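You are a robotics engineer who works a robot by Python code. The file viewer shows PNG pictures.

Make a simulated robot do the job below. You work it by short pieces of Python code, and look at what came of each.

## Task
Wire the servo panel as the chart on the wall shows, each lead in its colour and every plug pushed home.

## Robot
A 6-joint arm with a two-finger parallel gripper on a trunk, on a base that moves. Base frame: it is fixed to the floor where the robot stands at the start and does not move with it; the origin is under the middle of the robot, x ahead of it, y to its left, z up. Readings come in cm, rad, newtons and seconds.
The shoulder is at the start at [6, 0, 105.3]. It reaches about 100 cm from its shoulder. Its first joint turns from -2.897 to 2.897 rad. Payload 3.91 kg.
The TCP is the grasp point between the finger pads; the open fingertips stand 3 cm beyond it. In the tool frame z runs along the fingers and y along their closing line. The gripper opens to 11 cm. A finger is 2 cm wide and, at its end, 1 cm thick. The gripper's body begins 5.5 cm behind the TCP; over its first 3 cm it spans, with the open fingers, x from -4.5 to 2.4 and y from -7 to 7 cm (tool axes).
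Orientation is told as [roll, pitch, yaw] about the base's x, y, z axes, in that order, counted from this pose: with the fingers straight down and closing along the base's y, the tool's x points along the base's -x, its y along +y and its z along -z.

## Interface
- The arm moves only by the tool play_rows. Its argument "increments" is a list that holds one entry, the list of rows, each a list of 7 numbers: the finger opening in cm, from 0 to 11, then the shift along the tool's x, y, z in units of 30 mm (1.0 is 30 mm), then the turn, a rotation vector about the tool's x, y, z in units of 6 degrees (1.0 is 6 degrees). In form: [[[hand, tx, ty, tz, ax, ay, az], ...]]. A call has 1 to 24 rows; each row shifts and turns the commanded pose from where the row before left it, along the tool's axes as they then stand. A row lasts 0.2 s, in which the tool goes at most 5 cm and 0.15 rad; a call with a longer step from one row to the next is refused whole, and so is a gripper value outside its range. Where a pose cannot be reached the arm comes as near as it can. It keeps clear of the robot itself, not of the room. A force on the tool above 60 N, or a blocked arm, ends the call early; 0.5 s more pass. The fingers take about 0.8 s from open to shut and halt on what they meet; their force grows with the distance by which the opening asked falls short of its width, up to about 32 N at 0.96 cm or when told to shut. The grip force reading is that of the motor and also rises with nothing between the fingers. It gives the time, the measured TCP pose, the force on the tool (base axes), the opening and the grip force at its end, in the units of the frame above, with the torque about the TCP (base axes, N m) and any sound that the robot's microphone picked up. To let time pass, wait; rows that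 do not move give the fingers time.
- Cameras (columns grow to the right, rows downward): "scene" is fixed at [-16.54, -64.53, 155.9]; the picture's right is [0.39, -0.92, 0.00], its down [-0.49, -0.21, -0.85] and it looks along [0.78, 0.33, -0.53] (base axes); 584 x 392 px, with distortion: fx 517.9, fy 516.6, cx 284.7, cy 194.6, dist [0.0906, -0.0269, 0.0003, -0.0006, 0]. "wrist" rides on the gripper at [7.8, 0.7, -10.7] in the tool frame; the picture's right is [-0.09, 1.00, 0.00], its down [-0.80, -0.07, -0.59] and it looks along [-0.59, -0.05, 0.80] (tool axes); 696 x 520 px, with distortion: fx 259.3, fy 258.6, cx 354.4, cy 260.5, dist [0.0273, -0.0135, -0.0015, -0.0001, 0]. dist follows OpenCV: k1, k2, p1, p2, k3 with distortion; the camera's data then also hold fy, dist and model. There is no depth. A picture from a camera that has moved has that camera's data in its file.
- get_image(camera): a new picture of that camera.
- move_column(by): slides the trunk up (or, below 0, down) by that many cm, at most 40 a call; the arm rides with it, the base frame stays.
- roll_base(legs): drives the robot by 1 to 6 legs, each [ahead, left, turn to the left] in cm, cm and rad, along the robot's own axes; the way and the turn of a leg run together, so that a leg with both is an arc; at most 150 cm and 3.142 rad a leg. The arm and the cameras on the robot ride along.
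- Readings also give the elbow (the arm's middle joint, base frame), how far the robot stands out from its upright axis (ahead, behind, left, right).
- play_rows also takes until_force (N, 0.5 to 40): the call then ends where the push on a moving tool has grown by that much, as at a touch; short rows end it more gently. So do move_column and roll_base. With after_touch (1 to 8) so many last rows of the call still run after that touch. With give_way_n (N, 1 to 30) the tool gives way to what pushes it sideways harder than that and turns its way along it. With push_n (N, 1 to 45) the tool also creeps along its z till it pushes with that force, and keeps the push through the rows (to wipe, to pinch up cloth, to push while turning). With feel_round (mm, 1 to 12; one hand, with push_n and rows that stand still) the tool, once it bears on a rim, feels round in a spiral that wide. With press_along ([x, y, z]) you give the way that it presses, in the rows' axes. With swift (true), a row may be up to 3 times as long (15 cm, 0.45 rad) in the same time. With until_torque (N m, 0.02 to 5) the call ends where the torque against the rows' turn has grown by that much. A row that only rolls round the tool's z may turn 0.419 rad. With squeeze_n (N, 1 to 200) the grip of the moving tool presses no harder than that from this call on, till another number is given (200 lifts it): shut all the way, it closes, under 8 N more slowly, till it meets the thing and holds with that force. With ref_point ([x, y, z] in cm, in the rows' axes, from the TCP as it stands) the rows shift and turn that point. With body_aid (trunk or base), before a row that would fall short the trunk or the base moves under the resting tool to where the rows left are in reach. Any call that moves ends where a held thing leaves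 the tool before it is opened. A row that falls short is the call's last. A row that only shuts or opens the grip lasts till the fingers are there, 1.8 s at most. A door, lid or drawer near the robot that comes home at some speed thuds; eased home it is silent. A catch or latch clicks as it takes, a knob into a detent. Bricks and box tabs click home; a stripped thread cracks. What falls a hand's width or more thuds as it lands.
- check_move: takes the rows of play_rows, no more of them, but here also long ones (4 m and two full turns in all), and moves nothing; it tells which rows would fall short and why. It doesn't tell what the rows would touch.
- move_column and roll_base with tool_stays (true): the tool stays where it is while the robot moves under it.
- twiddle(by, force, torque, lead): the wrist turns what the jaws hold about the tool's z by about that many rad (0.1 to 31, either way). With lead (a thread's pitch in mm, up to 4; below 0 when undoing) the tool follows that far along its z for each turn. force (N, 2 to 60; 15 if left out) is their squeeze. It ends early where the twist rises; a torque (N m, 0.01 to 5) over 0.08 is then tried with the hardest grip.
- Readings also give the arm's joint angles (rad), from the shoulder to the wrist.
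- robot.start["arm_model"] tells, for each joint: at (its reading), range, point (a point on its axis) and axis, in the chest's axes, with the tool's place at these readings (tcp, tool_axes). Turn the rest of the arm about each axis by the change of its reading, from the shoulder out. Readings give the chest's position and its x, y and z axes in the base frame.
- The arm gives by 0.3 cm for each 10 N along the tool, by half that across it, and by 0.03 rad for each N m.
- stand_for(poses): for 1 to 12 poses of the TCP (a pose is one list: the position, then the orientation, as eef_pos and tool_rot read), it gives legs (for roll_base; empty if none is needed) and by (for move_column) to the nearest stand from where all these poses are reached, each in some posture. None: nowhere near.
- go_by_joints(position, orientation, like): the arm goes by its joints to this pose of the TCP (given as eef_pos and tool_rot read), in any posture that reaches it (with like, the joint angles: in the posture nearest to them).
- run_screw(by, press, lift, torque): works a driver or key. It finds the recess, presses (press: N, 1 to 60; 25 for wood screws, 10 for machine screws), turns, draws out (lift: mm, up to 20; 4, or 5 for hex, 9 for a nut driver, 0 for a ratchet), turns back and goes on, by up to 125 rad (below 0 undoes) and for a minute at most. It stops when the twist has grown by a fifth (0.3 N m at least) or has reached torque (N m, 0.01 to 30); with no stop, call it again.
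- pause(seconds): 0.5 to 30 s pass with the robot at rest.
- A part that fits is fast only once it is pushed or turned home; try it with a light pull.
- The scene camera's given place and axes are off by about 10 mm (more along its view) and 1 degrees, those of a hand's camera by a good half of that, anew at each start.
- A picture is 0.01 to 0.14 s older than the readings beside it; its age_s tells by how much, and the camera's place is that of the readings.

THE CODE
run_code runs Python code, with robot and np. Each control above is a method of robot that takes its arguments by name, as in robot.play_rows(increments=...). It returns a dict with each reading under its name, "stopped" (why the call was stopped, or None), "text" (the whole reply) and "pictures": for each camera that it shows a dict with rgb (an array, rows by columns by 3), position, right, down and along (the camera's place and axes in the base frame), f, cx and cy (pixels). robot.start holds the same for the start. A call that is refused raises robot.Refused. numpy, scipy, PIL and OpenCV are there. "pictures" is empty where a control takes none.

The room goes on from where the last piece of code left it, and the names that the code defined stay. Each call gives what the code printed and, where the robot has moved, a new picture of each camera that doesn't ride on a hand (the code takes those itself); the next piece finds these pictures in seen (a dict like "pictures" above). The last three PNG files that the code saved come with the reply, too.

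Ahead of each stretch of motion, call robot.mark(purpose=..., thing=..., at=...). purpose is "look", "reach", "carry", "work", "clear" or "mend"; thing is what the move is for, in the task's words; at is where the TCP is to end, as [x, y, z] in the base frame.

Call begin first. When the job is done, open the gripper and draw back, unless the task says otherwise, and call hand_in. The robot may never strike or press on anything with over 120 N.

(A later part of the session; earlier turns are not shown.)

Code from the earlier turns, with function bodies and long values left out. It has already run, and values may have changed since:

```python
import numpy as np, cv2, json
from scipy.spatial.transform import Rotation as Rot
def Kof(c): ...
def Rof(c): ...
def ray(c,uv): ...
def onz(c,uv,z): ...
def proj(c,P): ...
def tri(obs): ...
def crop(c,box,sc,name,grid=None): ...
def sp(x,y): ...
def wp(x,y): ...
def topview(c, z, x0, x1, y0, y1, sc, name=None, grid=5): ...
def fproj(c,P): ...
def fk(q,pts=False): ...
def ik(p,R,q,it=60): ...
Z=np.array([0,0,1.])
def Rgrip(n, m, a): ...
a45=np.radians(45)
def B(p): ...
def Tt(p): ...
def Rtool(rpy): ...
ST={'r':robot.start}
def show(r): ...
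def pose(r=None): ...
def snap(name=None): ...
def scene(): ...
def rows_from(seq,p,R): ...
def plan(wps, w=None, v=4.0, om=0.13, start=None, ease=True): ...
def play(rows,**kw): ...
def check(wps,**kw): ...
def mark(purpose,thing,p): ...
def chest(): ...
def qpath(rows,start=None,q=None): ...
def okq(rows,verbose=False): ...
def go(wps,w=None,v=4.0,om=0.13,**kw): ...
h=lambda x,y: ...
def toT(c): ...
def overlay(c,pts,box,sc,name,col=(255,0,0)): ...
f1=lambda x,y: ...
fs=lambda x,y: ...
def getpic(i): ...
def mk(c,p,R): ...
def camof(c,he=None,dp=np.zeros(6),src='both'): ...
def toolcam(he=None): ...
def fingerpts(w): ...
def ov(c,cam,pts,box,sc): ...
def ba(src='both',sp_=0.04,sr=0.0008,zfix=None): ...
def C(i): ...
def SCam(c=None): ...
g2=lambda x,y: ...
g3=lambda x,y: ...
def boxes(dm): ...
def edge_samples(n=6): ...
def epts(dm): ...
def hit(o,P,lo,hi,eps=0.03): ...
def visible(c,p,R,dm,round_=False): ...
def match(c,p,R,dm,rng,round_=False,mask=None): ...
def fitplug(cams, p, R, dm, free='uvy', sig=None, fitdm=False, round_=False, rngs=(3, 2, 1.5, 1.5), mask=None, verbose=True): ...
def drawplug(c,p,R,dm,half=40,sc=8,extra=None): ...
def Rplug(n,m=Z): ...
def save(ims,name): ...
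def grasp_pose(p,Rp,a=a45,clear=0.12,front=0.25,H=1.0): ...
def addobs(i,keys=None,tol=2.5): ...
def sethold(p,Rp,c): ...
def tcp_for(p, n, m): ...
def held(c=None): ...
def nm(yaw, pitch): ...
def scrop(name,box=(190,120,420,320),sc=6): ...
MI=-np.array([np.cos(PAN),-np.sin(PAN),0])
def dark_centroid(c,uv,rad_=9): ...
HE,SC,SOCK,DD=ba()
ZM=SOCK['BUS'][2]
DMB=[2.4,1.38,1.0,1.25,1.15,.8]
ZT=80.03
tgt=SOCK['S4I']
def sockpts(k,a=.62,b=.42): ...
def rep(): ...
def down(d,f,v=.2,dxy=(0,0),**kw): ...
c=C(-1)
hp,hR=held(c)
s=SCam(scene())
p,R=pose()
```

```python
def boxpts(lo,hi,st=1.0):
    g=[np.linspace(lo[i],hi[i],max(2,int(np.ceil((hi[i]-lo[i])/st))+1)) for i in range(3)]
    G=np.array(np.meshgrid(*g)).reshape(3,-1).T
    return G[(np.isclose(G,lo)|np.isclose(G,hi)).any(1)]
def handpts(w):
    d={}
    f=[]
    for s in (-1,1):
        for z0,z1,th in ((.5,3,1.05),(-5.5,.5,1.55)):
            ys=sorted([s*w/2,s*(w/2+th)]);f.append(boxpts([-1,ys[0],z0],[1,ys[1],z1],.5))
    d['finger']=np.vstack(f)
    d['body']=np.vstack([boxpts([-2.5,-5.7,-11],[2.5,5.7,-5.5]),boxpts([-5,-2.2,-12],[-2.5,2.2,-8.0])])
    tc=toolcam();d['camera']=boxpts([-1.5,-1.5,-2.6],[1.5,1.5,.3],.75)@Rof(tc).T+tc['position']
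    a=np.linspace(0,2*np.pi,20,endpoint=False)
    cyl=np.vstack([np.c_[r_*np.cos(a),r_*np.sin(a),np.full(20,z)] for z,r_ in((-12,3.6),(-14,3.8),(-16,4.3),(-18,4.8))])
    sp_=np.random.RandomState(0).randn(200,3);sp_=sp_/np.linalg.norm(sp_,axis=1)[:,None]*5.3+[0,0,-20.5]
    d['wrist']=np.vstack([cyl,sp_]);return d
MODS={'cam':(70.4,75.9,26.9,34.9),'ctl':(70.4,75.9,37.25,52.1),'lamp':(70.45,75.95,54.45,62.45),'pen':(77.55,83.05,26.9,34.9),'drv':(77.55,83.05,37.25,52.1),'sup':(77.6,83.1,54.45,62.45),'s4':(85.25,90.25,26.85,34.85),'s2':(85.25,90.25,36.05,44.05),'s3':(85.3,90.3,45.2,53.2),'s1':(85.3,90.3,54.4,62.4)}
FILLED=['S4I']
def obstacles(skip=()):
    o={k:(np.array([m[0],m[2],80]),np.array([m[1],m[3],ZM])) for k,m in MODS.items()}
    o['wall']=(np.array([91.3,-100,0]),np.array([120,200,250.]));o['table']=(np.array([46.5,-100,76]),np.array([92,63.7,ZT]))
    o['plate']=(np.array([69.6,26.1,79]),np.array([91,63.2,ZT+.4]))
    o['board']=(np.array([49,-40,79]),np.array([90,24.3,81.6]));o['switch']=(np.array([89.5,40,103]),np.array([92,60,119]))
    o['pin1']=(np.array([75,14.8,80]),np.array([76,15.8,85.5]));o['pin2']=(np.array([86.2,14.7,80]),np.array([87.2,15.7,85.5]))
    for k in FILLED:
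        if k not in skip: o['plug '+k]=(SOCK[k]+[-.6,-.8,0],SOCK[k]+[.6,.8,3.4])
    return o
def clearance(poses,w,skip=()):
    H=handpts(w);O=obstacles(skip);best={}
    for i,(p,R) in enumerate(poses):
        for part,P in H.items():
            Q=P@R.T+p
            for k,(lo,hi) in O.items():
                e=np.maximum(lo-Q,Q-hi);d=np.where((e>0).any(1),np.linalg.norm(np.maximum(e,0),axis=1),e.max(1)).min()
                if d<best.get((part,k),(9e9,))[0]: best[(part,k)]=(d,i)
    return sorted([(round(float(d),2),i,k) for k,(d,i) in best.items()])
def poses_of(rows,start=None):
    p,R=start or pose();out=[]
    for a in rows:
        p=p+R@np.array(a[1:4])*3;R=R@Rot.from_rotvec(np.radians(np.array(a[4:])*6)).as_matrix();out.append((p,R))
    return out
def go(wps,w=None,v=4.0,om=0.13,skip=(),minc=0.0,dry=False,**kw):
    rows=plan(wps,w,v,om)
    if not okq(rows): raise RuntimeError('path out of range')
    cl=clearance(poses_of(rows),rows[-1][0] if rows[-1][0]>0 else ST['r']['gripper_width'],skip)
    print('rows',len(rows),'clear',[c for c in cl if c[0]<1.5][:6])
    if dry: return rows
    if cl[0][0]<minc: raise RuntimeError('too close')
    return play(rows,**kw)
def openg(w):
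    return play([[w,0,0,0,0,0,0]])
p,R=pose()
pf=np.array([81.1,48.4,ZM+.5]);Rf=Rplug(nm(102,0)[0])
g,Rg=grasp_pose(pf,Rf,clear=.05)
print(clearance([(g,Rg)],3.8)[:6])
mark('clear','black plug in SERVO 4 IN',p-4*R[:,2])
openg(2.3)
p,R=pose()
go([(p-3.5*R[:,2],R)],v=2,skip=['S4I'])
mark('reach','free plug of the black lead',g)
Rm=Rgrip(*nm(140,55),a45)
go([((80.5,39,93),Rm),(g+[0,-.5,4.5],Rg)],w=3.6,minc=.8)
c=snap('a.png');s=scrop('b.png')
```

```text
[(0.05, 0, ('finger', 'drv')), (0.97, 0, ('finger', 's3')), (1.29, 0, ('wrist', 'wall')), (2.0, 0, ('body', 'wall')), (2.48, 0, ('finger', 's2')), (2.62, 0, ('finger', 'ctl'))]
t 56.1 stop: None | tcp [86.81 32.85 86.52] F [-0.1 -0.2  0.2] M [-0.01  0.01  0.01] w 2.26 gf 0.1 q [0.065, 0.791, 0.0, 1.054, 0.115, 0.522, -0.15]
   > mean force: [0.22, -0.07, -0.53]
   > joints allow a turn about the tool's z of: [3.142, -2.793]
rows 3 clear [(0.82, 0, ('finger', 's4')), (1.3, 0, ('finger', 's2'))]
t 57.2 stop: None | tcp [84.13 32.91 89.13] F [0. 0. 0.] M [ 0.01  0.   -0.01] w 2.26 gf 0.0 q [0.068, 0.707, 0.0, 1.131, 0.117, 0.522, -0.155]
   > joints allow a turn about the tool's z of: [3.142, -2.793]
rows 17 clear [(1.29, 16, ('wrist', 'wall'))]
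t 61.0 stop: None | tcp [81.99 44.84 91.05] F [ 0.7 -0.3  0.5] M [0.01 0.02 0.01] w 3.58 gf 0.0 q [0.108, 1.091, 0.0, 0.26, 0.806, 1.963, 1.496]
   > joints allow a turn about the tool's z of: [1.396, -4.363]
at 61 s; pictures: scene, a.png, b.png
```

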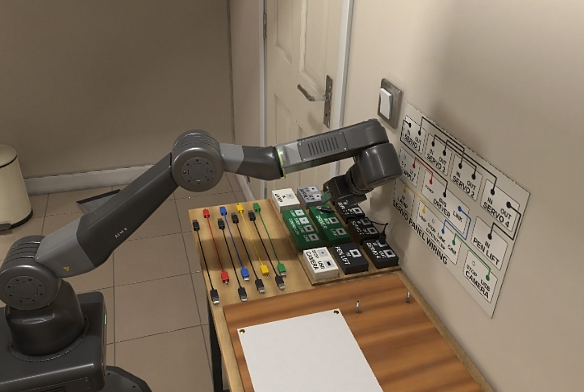

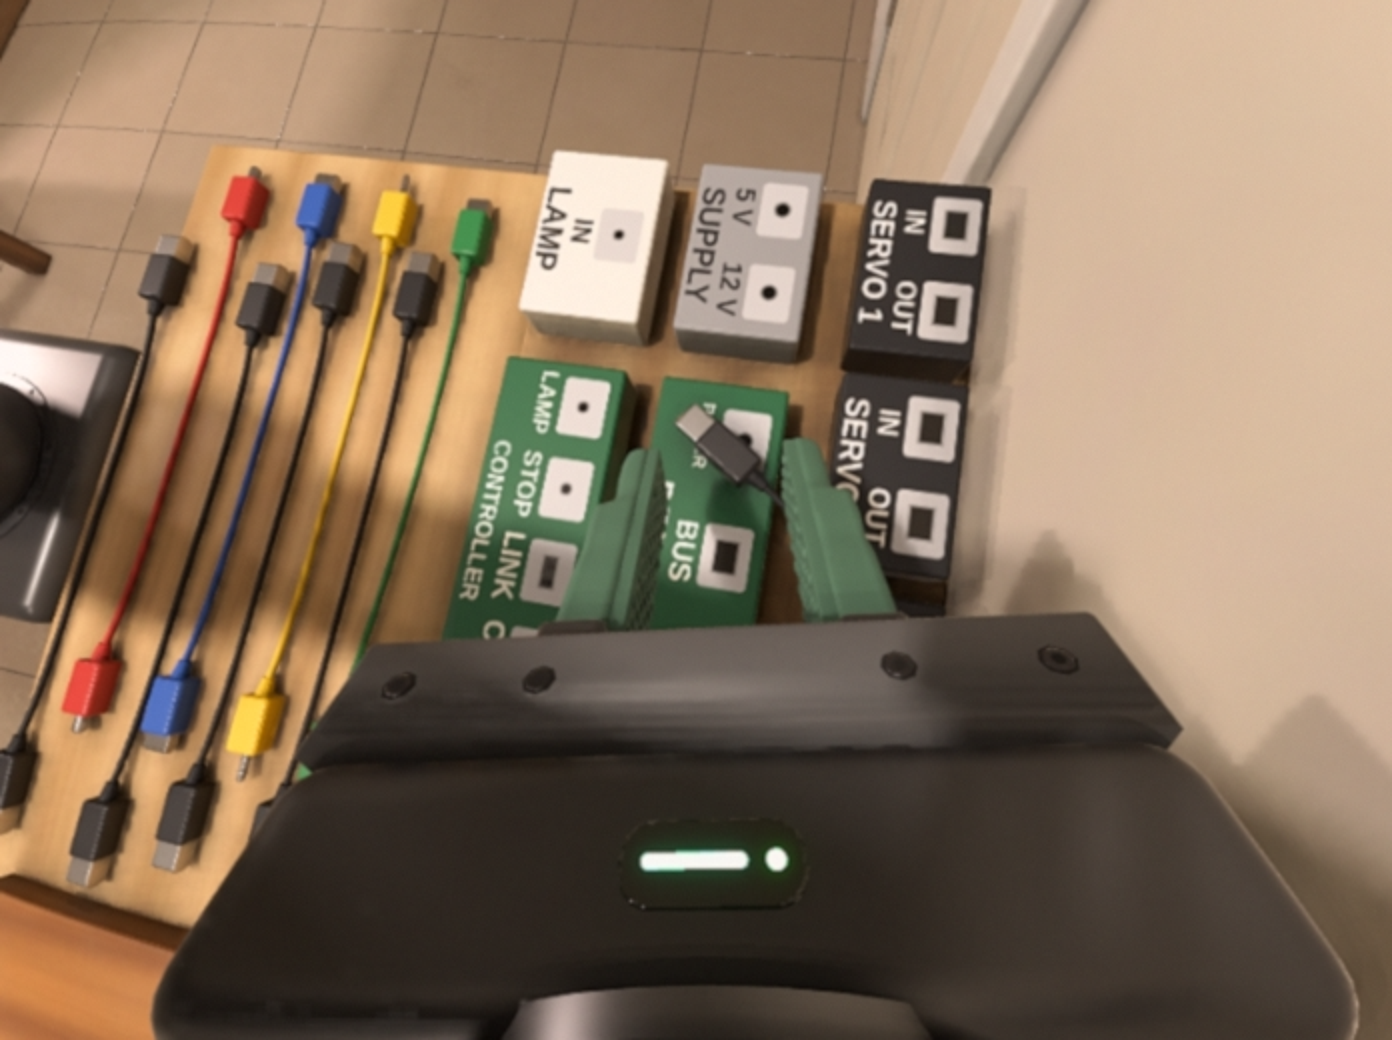

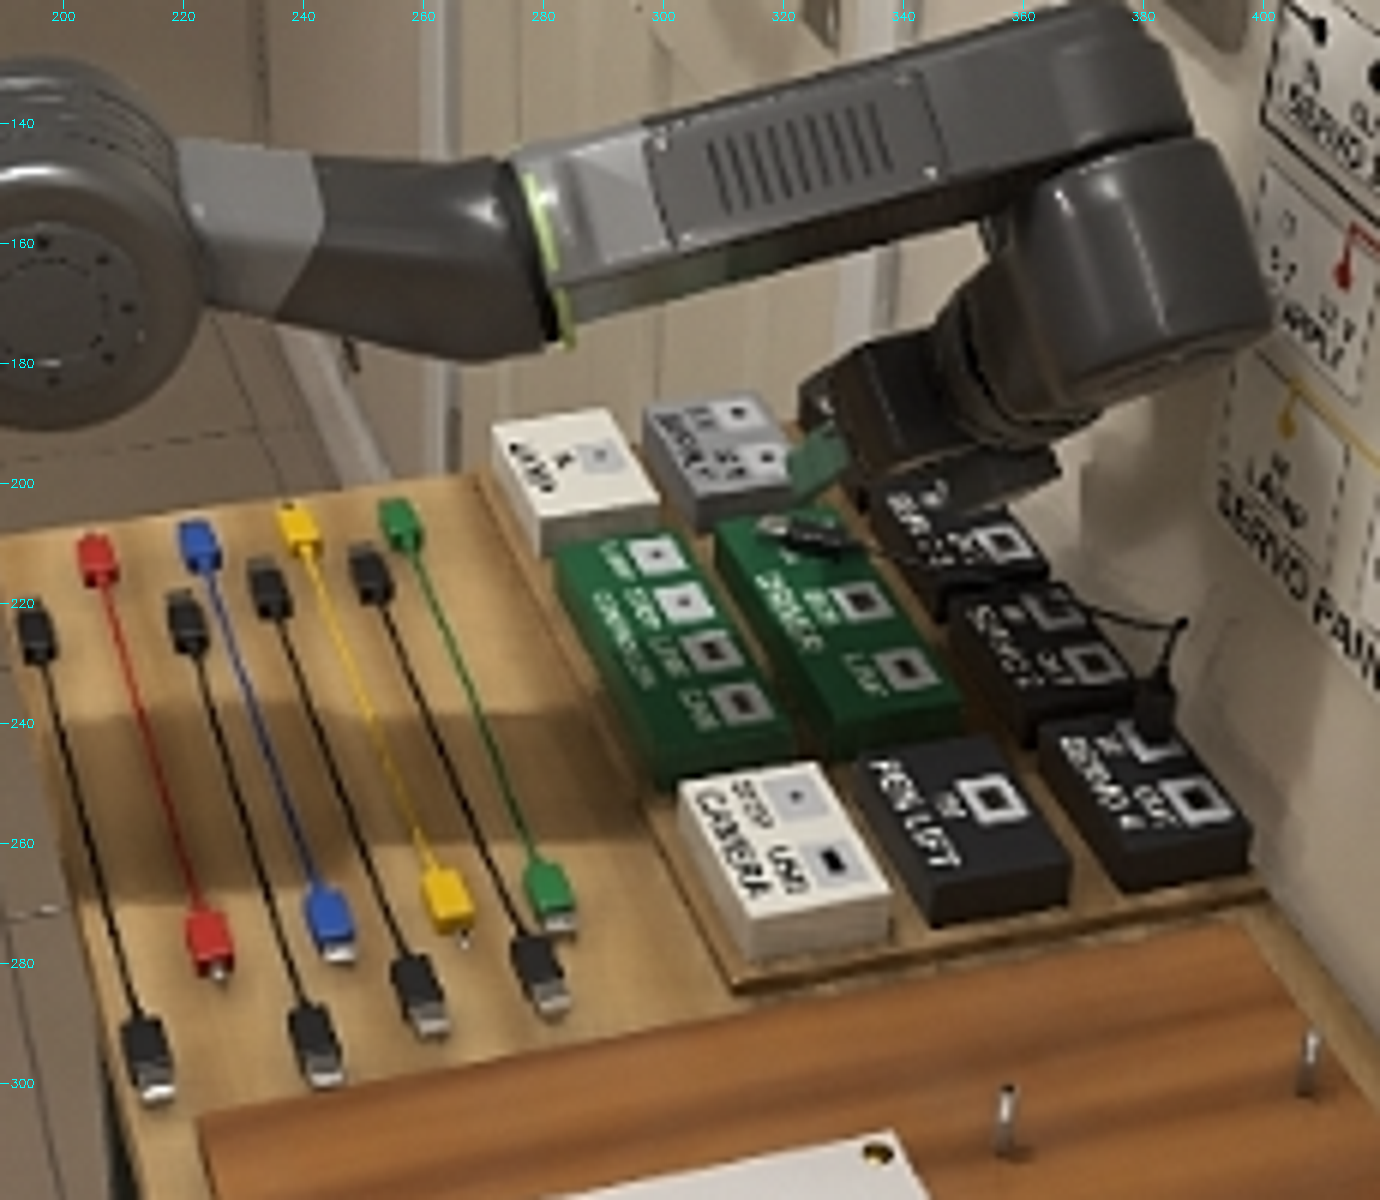

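```python
DMB=[2.4,1.35,1.0,1.2,1.13,.8]
addobs(-1,['LAMPIN','5V','12V','S1I','S1O','S3I','S3O','CLAMP','CSTOP','BUS'])
HE,SC,SOCK,DD=ba();ZM=SOCK['BUS'][2]
c=C(-1)
P=onz(c,h(706,431),ZM+1)-Z*.5
pf,Rf,_=fitplug([c],P,Rplug(nm(140,0)[0]),DMB,'uvy')
pf2,Rf2,_=fitplug([c,s],pf,Rf,DMB,'uvzypr')
print(np.degrees(np.arctan2(Rf[1,0],Rf[0,0])))
save([drawplug(c,pf,Rf,DMB,50,8),drawplug(s,pf,Rf,DMB,20,20)],'c.png')
for hd in (102,106,110):
    g,Rg=grasp_pose(pf,Rplug(nm(hd,0)[0]),clear=.05);print(hd,g.round(2),clearance([(g,Rg)],4.6)[:4],qpath(plan([(g,Rg)]))[-1].round(2))
```

```text
LAMPIN [0.92 0.14]; 5V [0.85 0.21]; 12V [0.86 0.21]; S1I [0.98 0.42]; S1O [0.99 0.44]; S3I [0.98 0.5 ]; S3O [0.84 0.79]; CLAMP [0.63 0.1 ]; CSTOP [0.53 0.21]; BUS [1.24 0.55]; 
both cost 34.6 n 312 he [ 0.5242 -0.126  -0.3952  0.0174  0.0064 -0.0032] sd [0.0257 0.017  0.0282 0.0007 0.0009 0.0008] z 83.451 0.04 fe [0.097 0.025]
plug [80.09 49.53 83.95] nose [-0.829  0.559  0.   ] wide [-0.559 -0.829  0.   ] n 51 mad 0.23 sd [0.012 0.013 0.011] 
plug [80.12 49.57 83.91] nose [-0.835  0.549 -0.01 ] wide [-0.543 -0.828 -0.138] n 112 mad 0.19 sd [0.015 0.016 0.038 0.007 0.024 0.021] 
146.0197285534382
102 [80.73 46.52 86.33] [(0.05, 0, ('finger', 'drv')), (1.26, 0, ('finger', 'ctl')), (1.56, 0, ('finger', 's3')), (2.3, 0, ('wrist', 'wall'))] [0.08 1.06 0.45 0.77 1.83 1.39 0.  ]
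106 [80.94 46.57 86.33] [(0.05, 0, ('finger', 'drv')), (1.13, 0, ('wrist', 'wall')), (1.39, 0, ('finger', 'ctl')), (1.49, 0, ('finger', 's3'))] [0.08 1.09 0.38 0.77 1.9  1.37 0.  ]
110 [81.15 46.63 86.33] [(-0.01, 0, ('wrist', 'wall')), (0.05, 0, ('finger', 'drv')), (1.43, 0, ('finger', 's3')), (1.53, 0, ('body', 'wall'))] [0.07 1.13 0.31 0.77 1.97 1.35 0.  ]
at 61 s; pictures: c.png
```

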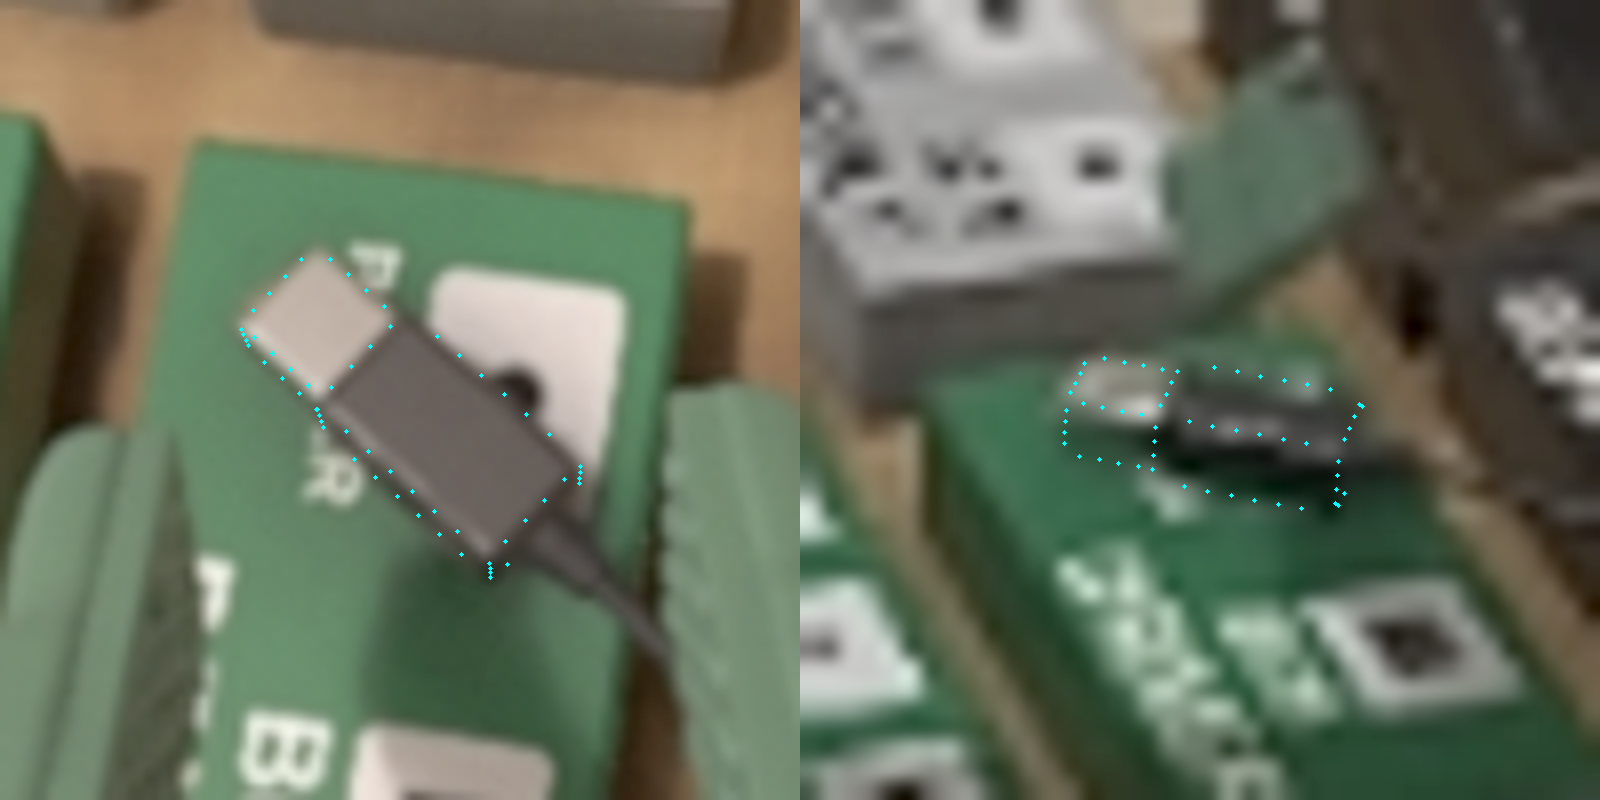

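```python
n_=nm(104,0)[0]
g,Rg=grasp_pose(pf+.4*n_,Rplug(n_),clear=.08)
mark('reach','free plug of the black lead',g)
go([(g+[0,0,1.5],Rg),(g,Rg)],w=4.8,v=1.5,minc=0.02)
p,R=pose()
g2=g+.6*n_
ws=[4.3,3.8,3.3,2.8,2.3]
play(rows_from([(p+(g2-p)*(i+1)/5,Rg,ws[i]) for i in range(5)],p,R))
c=snap();c=C(-1)
crop(c,(280,150,450,320),6,'a.png',20)
```

```text
rows 5 clear [(0.08, 4, ('finger', 'drv')), (1.15, 4, ('finger', 'ctl')), (1.26, 0, ('wrist', 'wall'))]
t 62.2 stop: None | tcp [80.67 46.91 86.33] F [ 0.9 -0.3  8.5] M [ 0.04  0.22 -0.02] w 4.74 gf 0.1 q [0.075, 1.068, 0.0, 0.436, 0.768, 1.854, 1.37]
   > joints allow a turn about the tool's z of: [1.571, -4.363]
t 63.5 stop: None | tcp [80.57 47.36 86.22] F [ 2.9 -4.8  6.2] M [-0.08  0.01  0.06] w 2.3 gf 0.0 q [0.072, 1.065, 0.0, 0.442, 0.775, 1.847, 1.379]
   > joints allow a turn about the tool's z of: [1.571, -4.363]
at 64 s; pictures: scene, a.png
```

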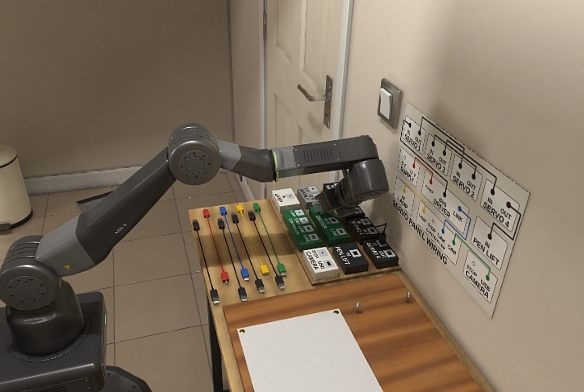

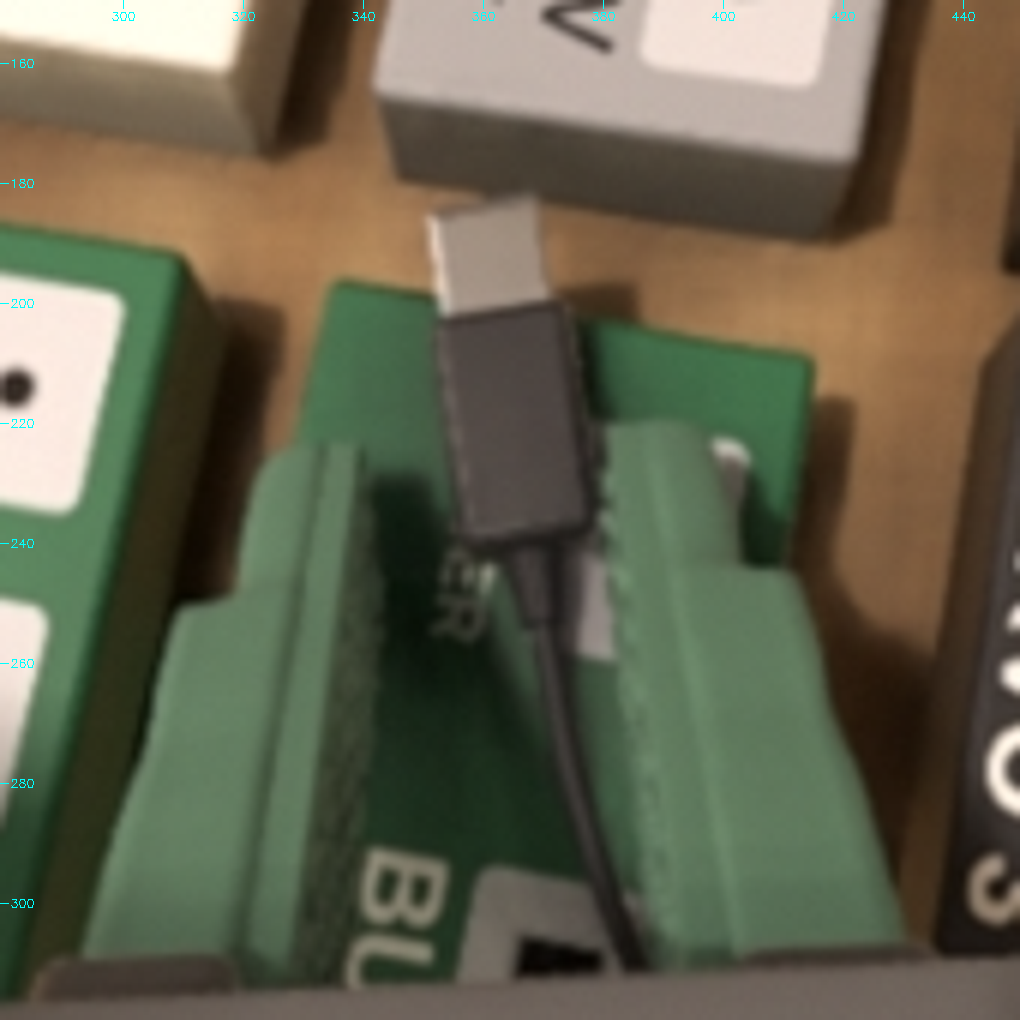

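```python
P=onz(c,(280+498/6-.5,150+311/6-.5),ZM+1)-Z*.5
pf,Rf,_=fitplug([c],P,Rplug(nm(108,0)[0]),DMB,'uvy')
s=SCam(scene())
pf2,Rf2,_=fitplug([c],pf,Rf,DMB,'uvzypr')
print(np.degrees(np.arctan2(Rf[1,0],Rf[0,0])))
save([drawplug(c,pf,Rf,DMB,50,8),drawplug(c,pf2,Rf2,DMB,50,8)],'c.png')
print(pose()[1].round(3),Rg.round(3),c['tp2'],g2)
```

```text
plug [79.77 51.53 83.95] nose [-0.339  0.941  0.   ] wide [-0.941 -0.339  0.   ] n 37 mad 0.15 sd [0.011 0.012 0.007] 
plug [79.79 51.48 84.01] nose [-0.34   0.94  -0.031] wide [-0.94  -0.34  -0.013] n 41 mad 0.13 sd [0.026 0.052 0.131 0.009 0.03  0.06 ] 
109.8185861981795
[[-0.168  0.971 -0.169]
 [ 0.683  0.238  0.691]
 [ 0.711  0.001 -0.703]] [[-0.171  0.97  -0.171]
 [ 0.686  0.242  0.686]
 [ 0.707  0.    -0.707]] [80.61592611 47.37913486 86.16246811] [80.59656483 47.50946807 86.35945857]
at 64 s; pictures: c.png
```

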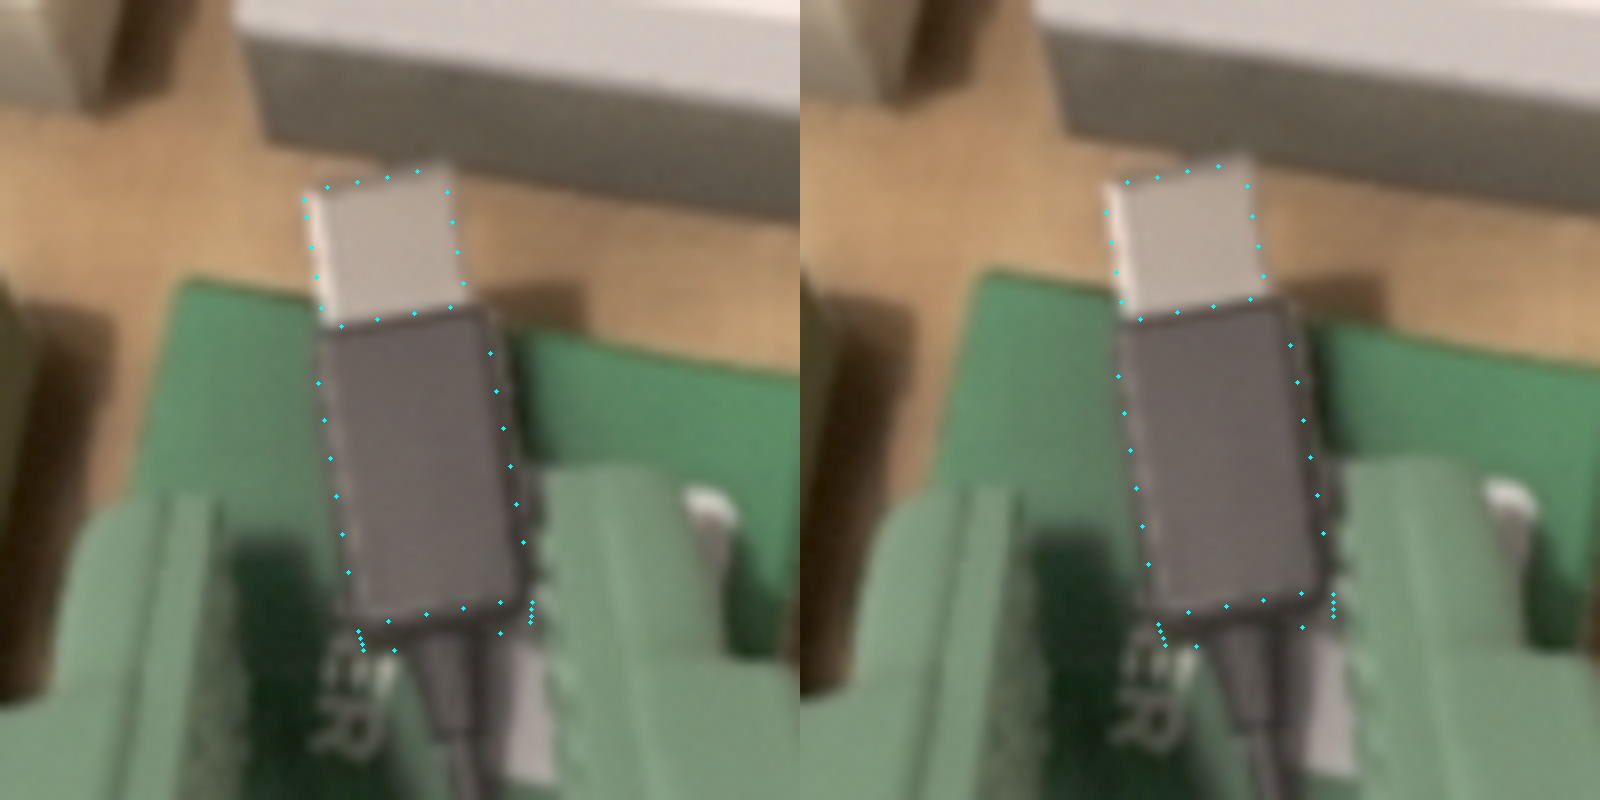

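```python
l_=np.array([n_[1],-n_[0],0])
g,Rg=grasp_pose(pf+.15*l_,Rplug(n_),clear=.05)
p,R=pose();cmd=p+np.array([-.08,.15,-.3])   # commanded pose, from the contact force
print(g-p)
play(rows_from([(p+.25*l_+Z*.2,Rg,2.3),((p+g)/2+.15*l_+Z*.1,Rg,2.3),(g,Rg,2.3)],cmd,R))
c=snap();c=C(-1)
pf,Rf,_=fitplug([c],pf,Rf,DMB,'uvy');a1=drawplug(c,pf,Rf,DMB,40,8)
print(c['tR2'].T@(pf-c['tp2']))
save([a1],'a.png')
```

```text
[0.08552029 1.21930382 0.10945857]
t 64.8 stop: stopped in row 2: the held thing left the tool; the commanded pose is now the measured one | tcp [80.55 47.49 86.11] F [-0.2  0.3 -0.2] M [ 0.02 -0.01  0.  ] w 2.33 gf 0.0 q [0.07, 1.063, 0.0, 0.445, 0.777, 1.847, 1.381]
   > joints allow a turn about the tool's z of: [1.571, -4.363]
   > stopped in row 2: the held thing left the tool; the commanded pose is now the measured one
plug [79.64 51.59 83.95] nose [-0.418  0.908  0.   ] wide [-0.908 -0.418  0.   ] n 38 mad 0.14 sd [0.01  0.011 0.007] 
[1.447421   0.07586401 4.58797172]
at 65 s; pictures: scene, a.png
```

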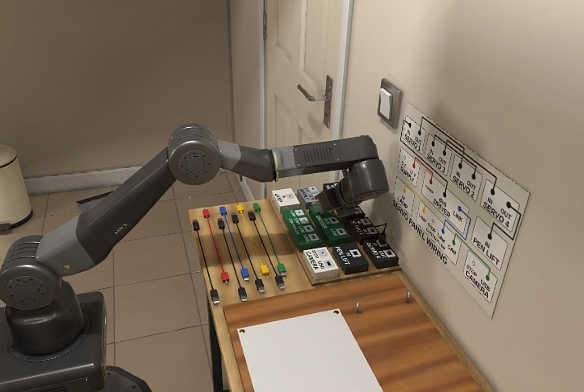

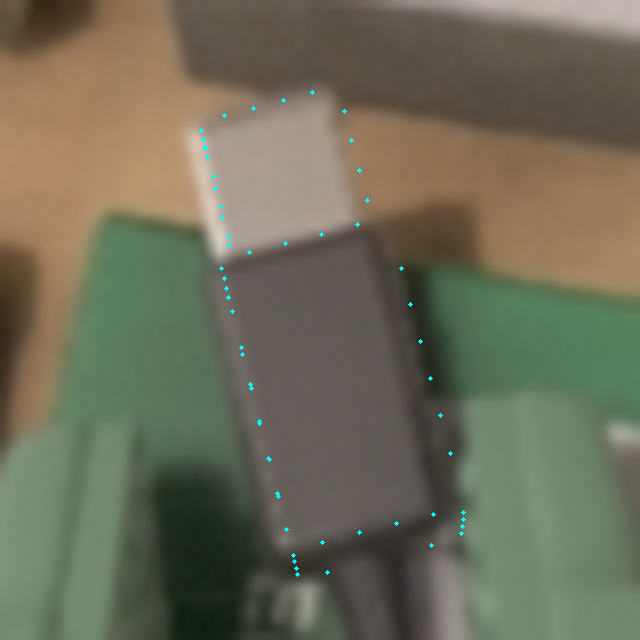

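```python
p,R=pose()
g,Rg=grasp_pose(np.array([79.6,51.6,ZM+.5])+.3*l_,Rplug(n_),clear=.0)
print(g-p)
play(rows_from([(p+.3*l_+Z*.15+.1*n_,Rg,2.3),((p+g)/2+.25*l_+Z*.1,Rg,2.3),(g,Rg,2.3)],p,R))
c=snap();c=C(-1)
pf,Rf,_=fitplug([c],pf+[-.1,0,0],Rf,DMB,'uvyr');a1=drawplug(c,pf,Rf,DMB,40,8)
print(c['tR2'].T@(pf-c['tp2']))
save([a1],'a.png')
```

```text
[0.08092045 1.19528207 0.16945857]
t 65.9 stop: None | tcp [80.66 48.78 86.22] F [ 0.2 -0.1 -0.2] M [ 0.   -0.01 -0.02] w 2.33 gf 0.1 q [0.052, 1.059, 0.0, 0.449, 0.775, 1.829, 1.388]
   > joints allow a turn about the tool's z of: [1.571, -4.363]
plug [79.48 51.66 83.95] nose [-0.393  0.92   0.   ] wide [-0.919 -0.392 -0.033] n 49 mad 0.04 sd [0.008 0.011 0.006 0.016] 
[ 0.6030447  -0.55778695  3.85043476]
at 66 s; pictures: scene, a.png
```

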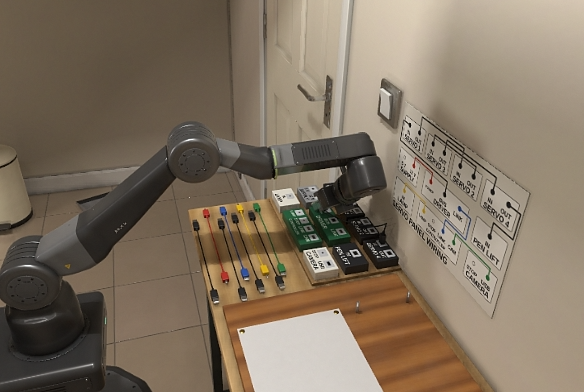

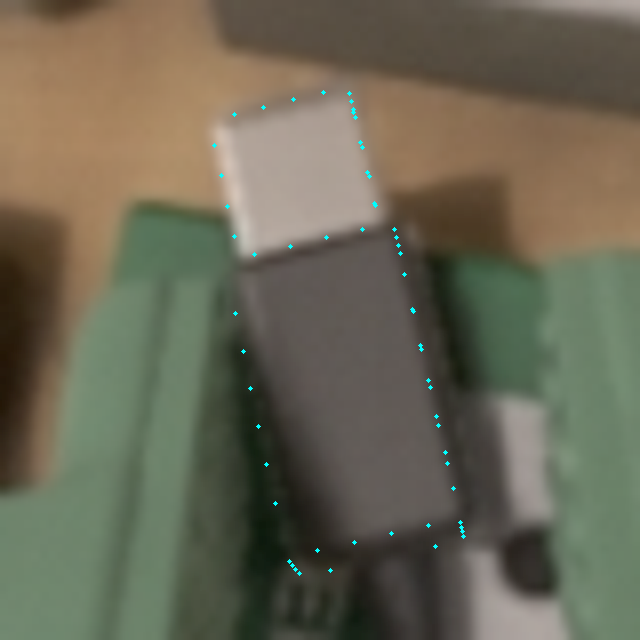

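```python
p,R=pose()
play(rows_from([(p-.2*l_,R,1.9),(p-.3*l_,R,1.5),(p-.3*l_,R,0)],p,R))
c=snap();c=C(-1)
pf,Rf,_=fitplug([c],pf+.25*l_,Rplug(n_),DMB,'uvy');a1=drawplug(c,pf,Rf,DMB,40,8)
pf2,Rf2,_=fitplug([c],pf,Rf,DMB,'uvzyp');a2=drawplug(c,pf2,Rf2,DMB,40,8)
sethold(pf,Rf,c)
save([a1,a2],'a.png')
```

```text
t 67.1 stop: None | tcp [80.47 48.63 86.51] F [0.2 0.2 0.4] M [ 0.04 -0.01 -0.01] w 1.37 gf 32.0 q [0.054, 1.049, 0.0, 0.466, 0.773, 1.827, 1.384]
   > joints allow a turn about the tool's z of: [1.571, -4.363]
plug [79.58 51.86 83.95] nose [-0.255  0.967  0.   ] wide [-0.967 -0.255  0.   ] n 37 mad 0.21 sd [0.013 0.025 0.007] 
plug [79.57 51.93 84.18] nose [-0.254  0.966  0.056] wide [-0.967 -0.254  0.   ] n 42 mad 0.24 sd [0.027 0.071 0.182 0.007 0.055] 
hold [ 0.59 -0.05  4.11] 44.8
at 67 s; pictures: scene, a.png
```

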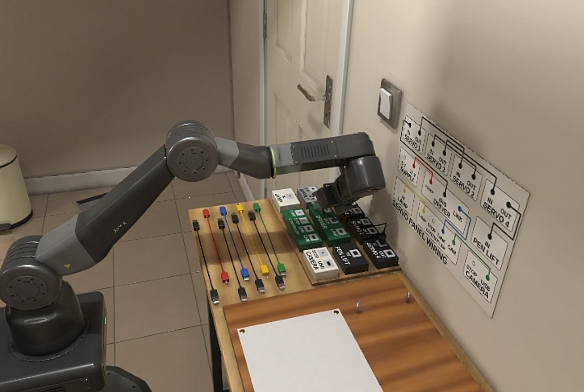

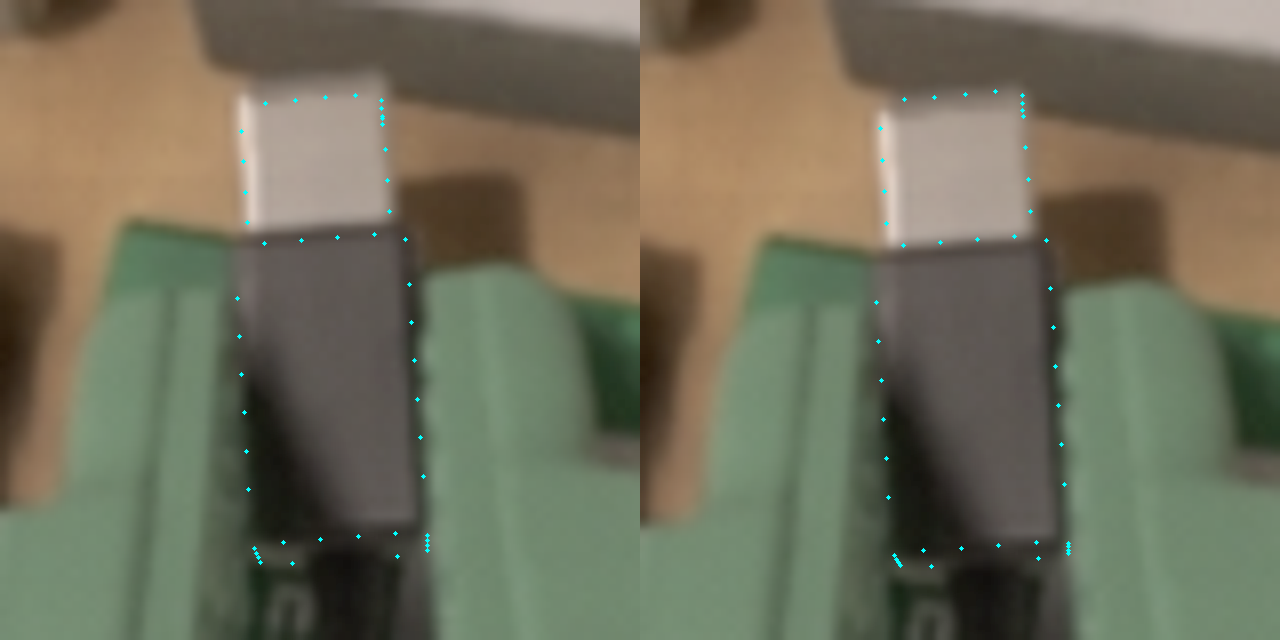

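```python
tgt=SOCK['S3O']
wps=[tcp_for((79.8,50.5,87),*nm(104,5)),tcp_for((82,47.5,89.5),*nm(140,52)),tcp_for(tgt+[-1.5,0,4.2],-Z,MI)]
mark('carry','black lead to SERVO 3 OUT',tcp_for(tgt+[0,0,1.6],-Z,MI)[0])
go(wps,v=3,minc=0.0)
c=snap('a.png');c=C(-1);s=scrop('b.png',(280,150,420,280),9)
hp,hR=held(c)
save([drawplug(c,hp,hR,DMB,40,10),drawplug(s,hp,hR,DMB,20,20)],'c.png')
```

```text
rows 18 clear [(0.81, 3, ('wrist', 'switch')), (1.19, 5, ('body', 'switch'))]
t 71.2 stop: None | tcp [85.08 47.34 90.89] F [ 0.3 -0.6 -0.3] M [-0.02  0.01 -0.01] w 1.37 gf 31.6 q [-0.18, 0.696, 0.0, 1.162, -0.25, 0.515, 0.337]
   > joints allow a turn about the tool's z of: [2.618, -3.316]
at 71 s; pictures: scene, a.png, b.png, c.png
```

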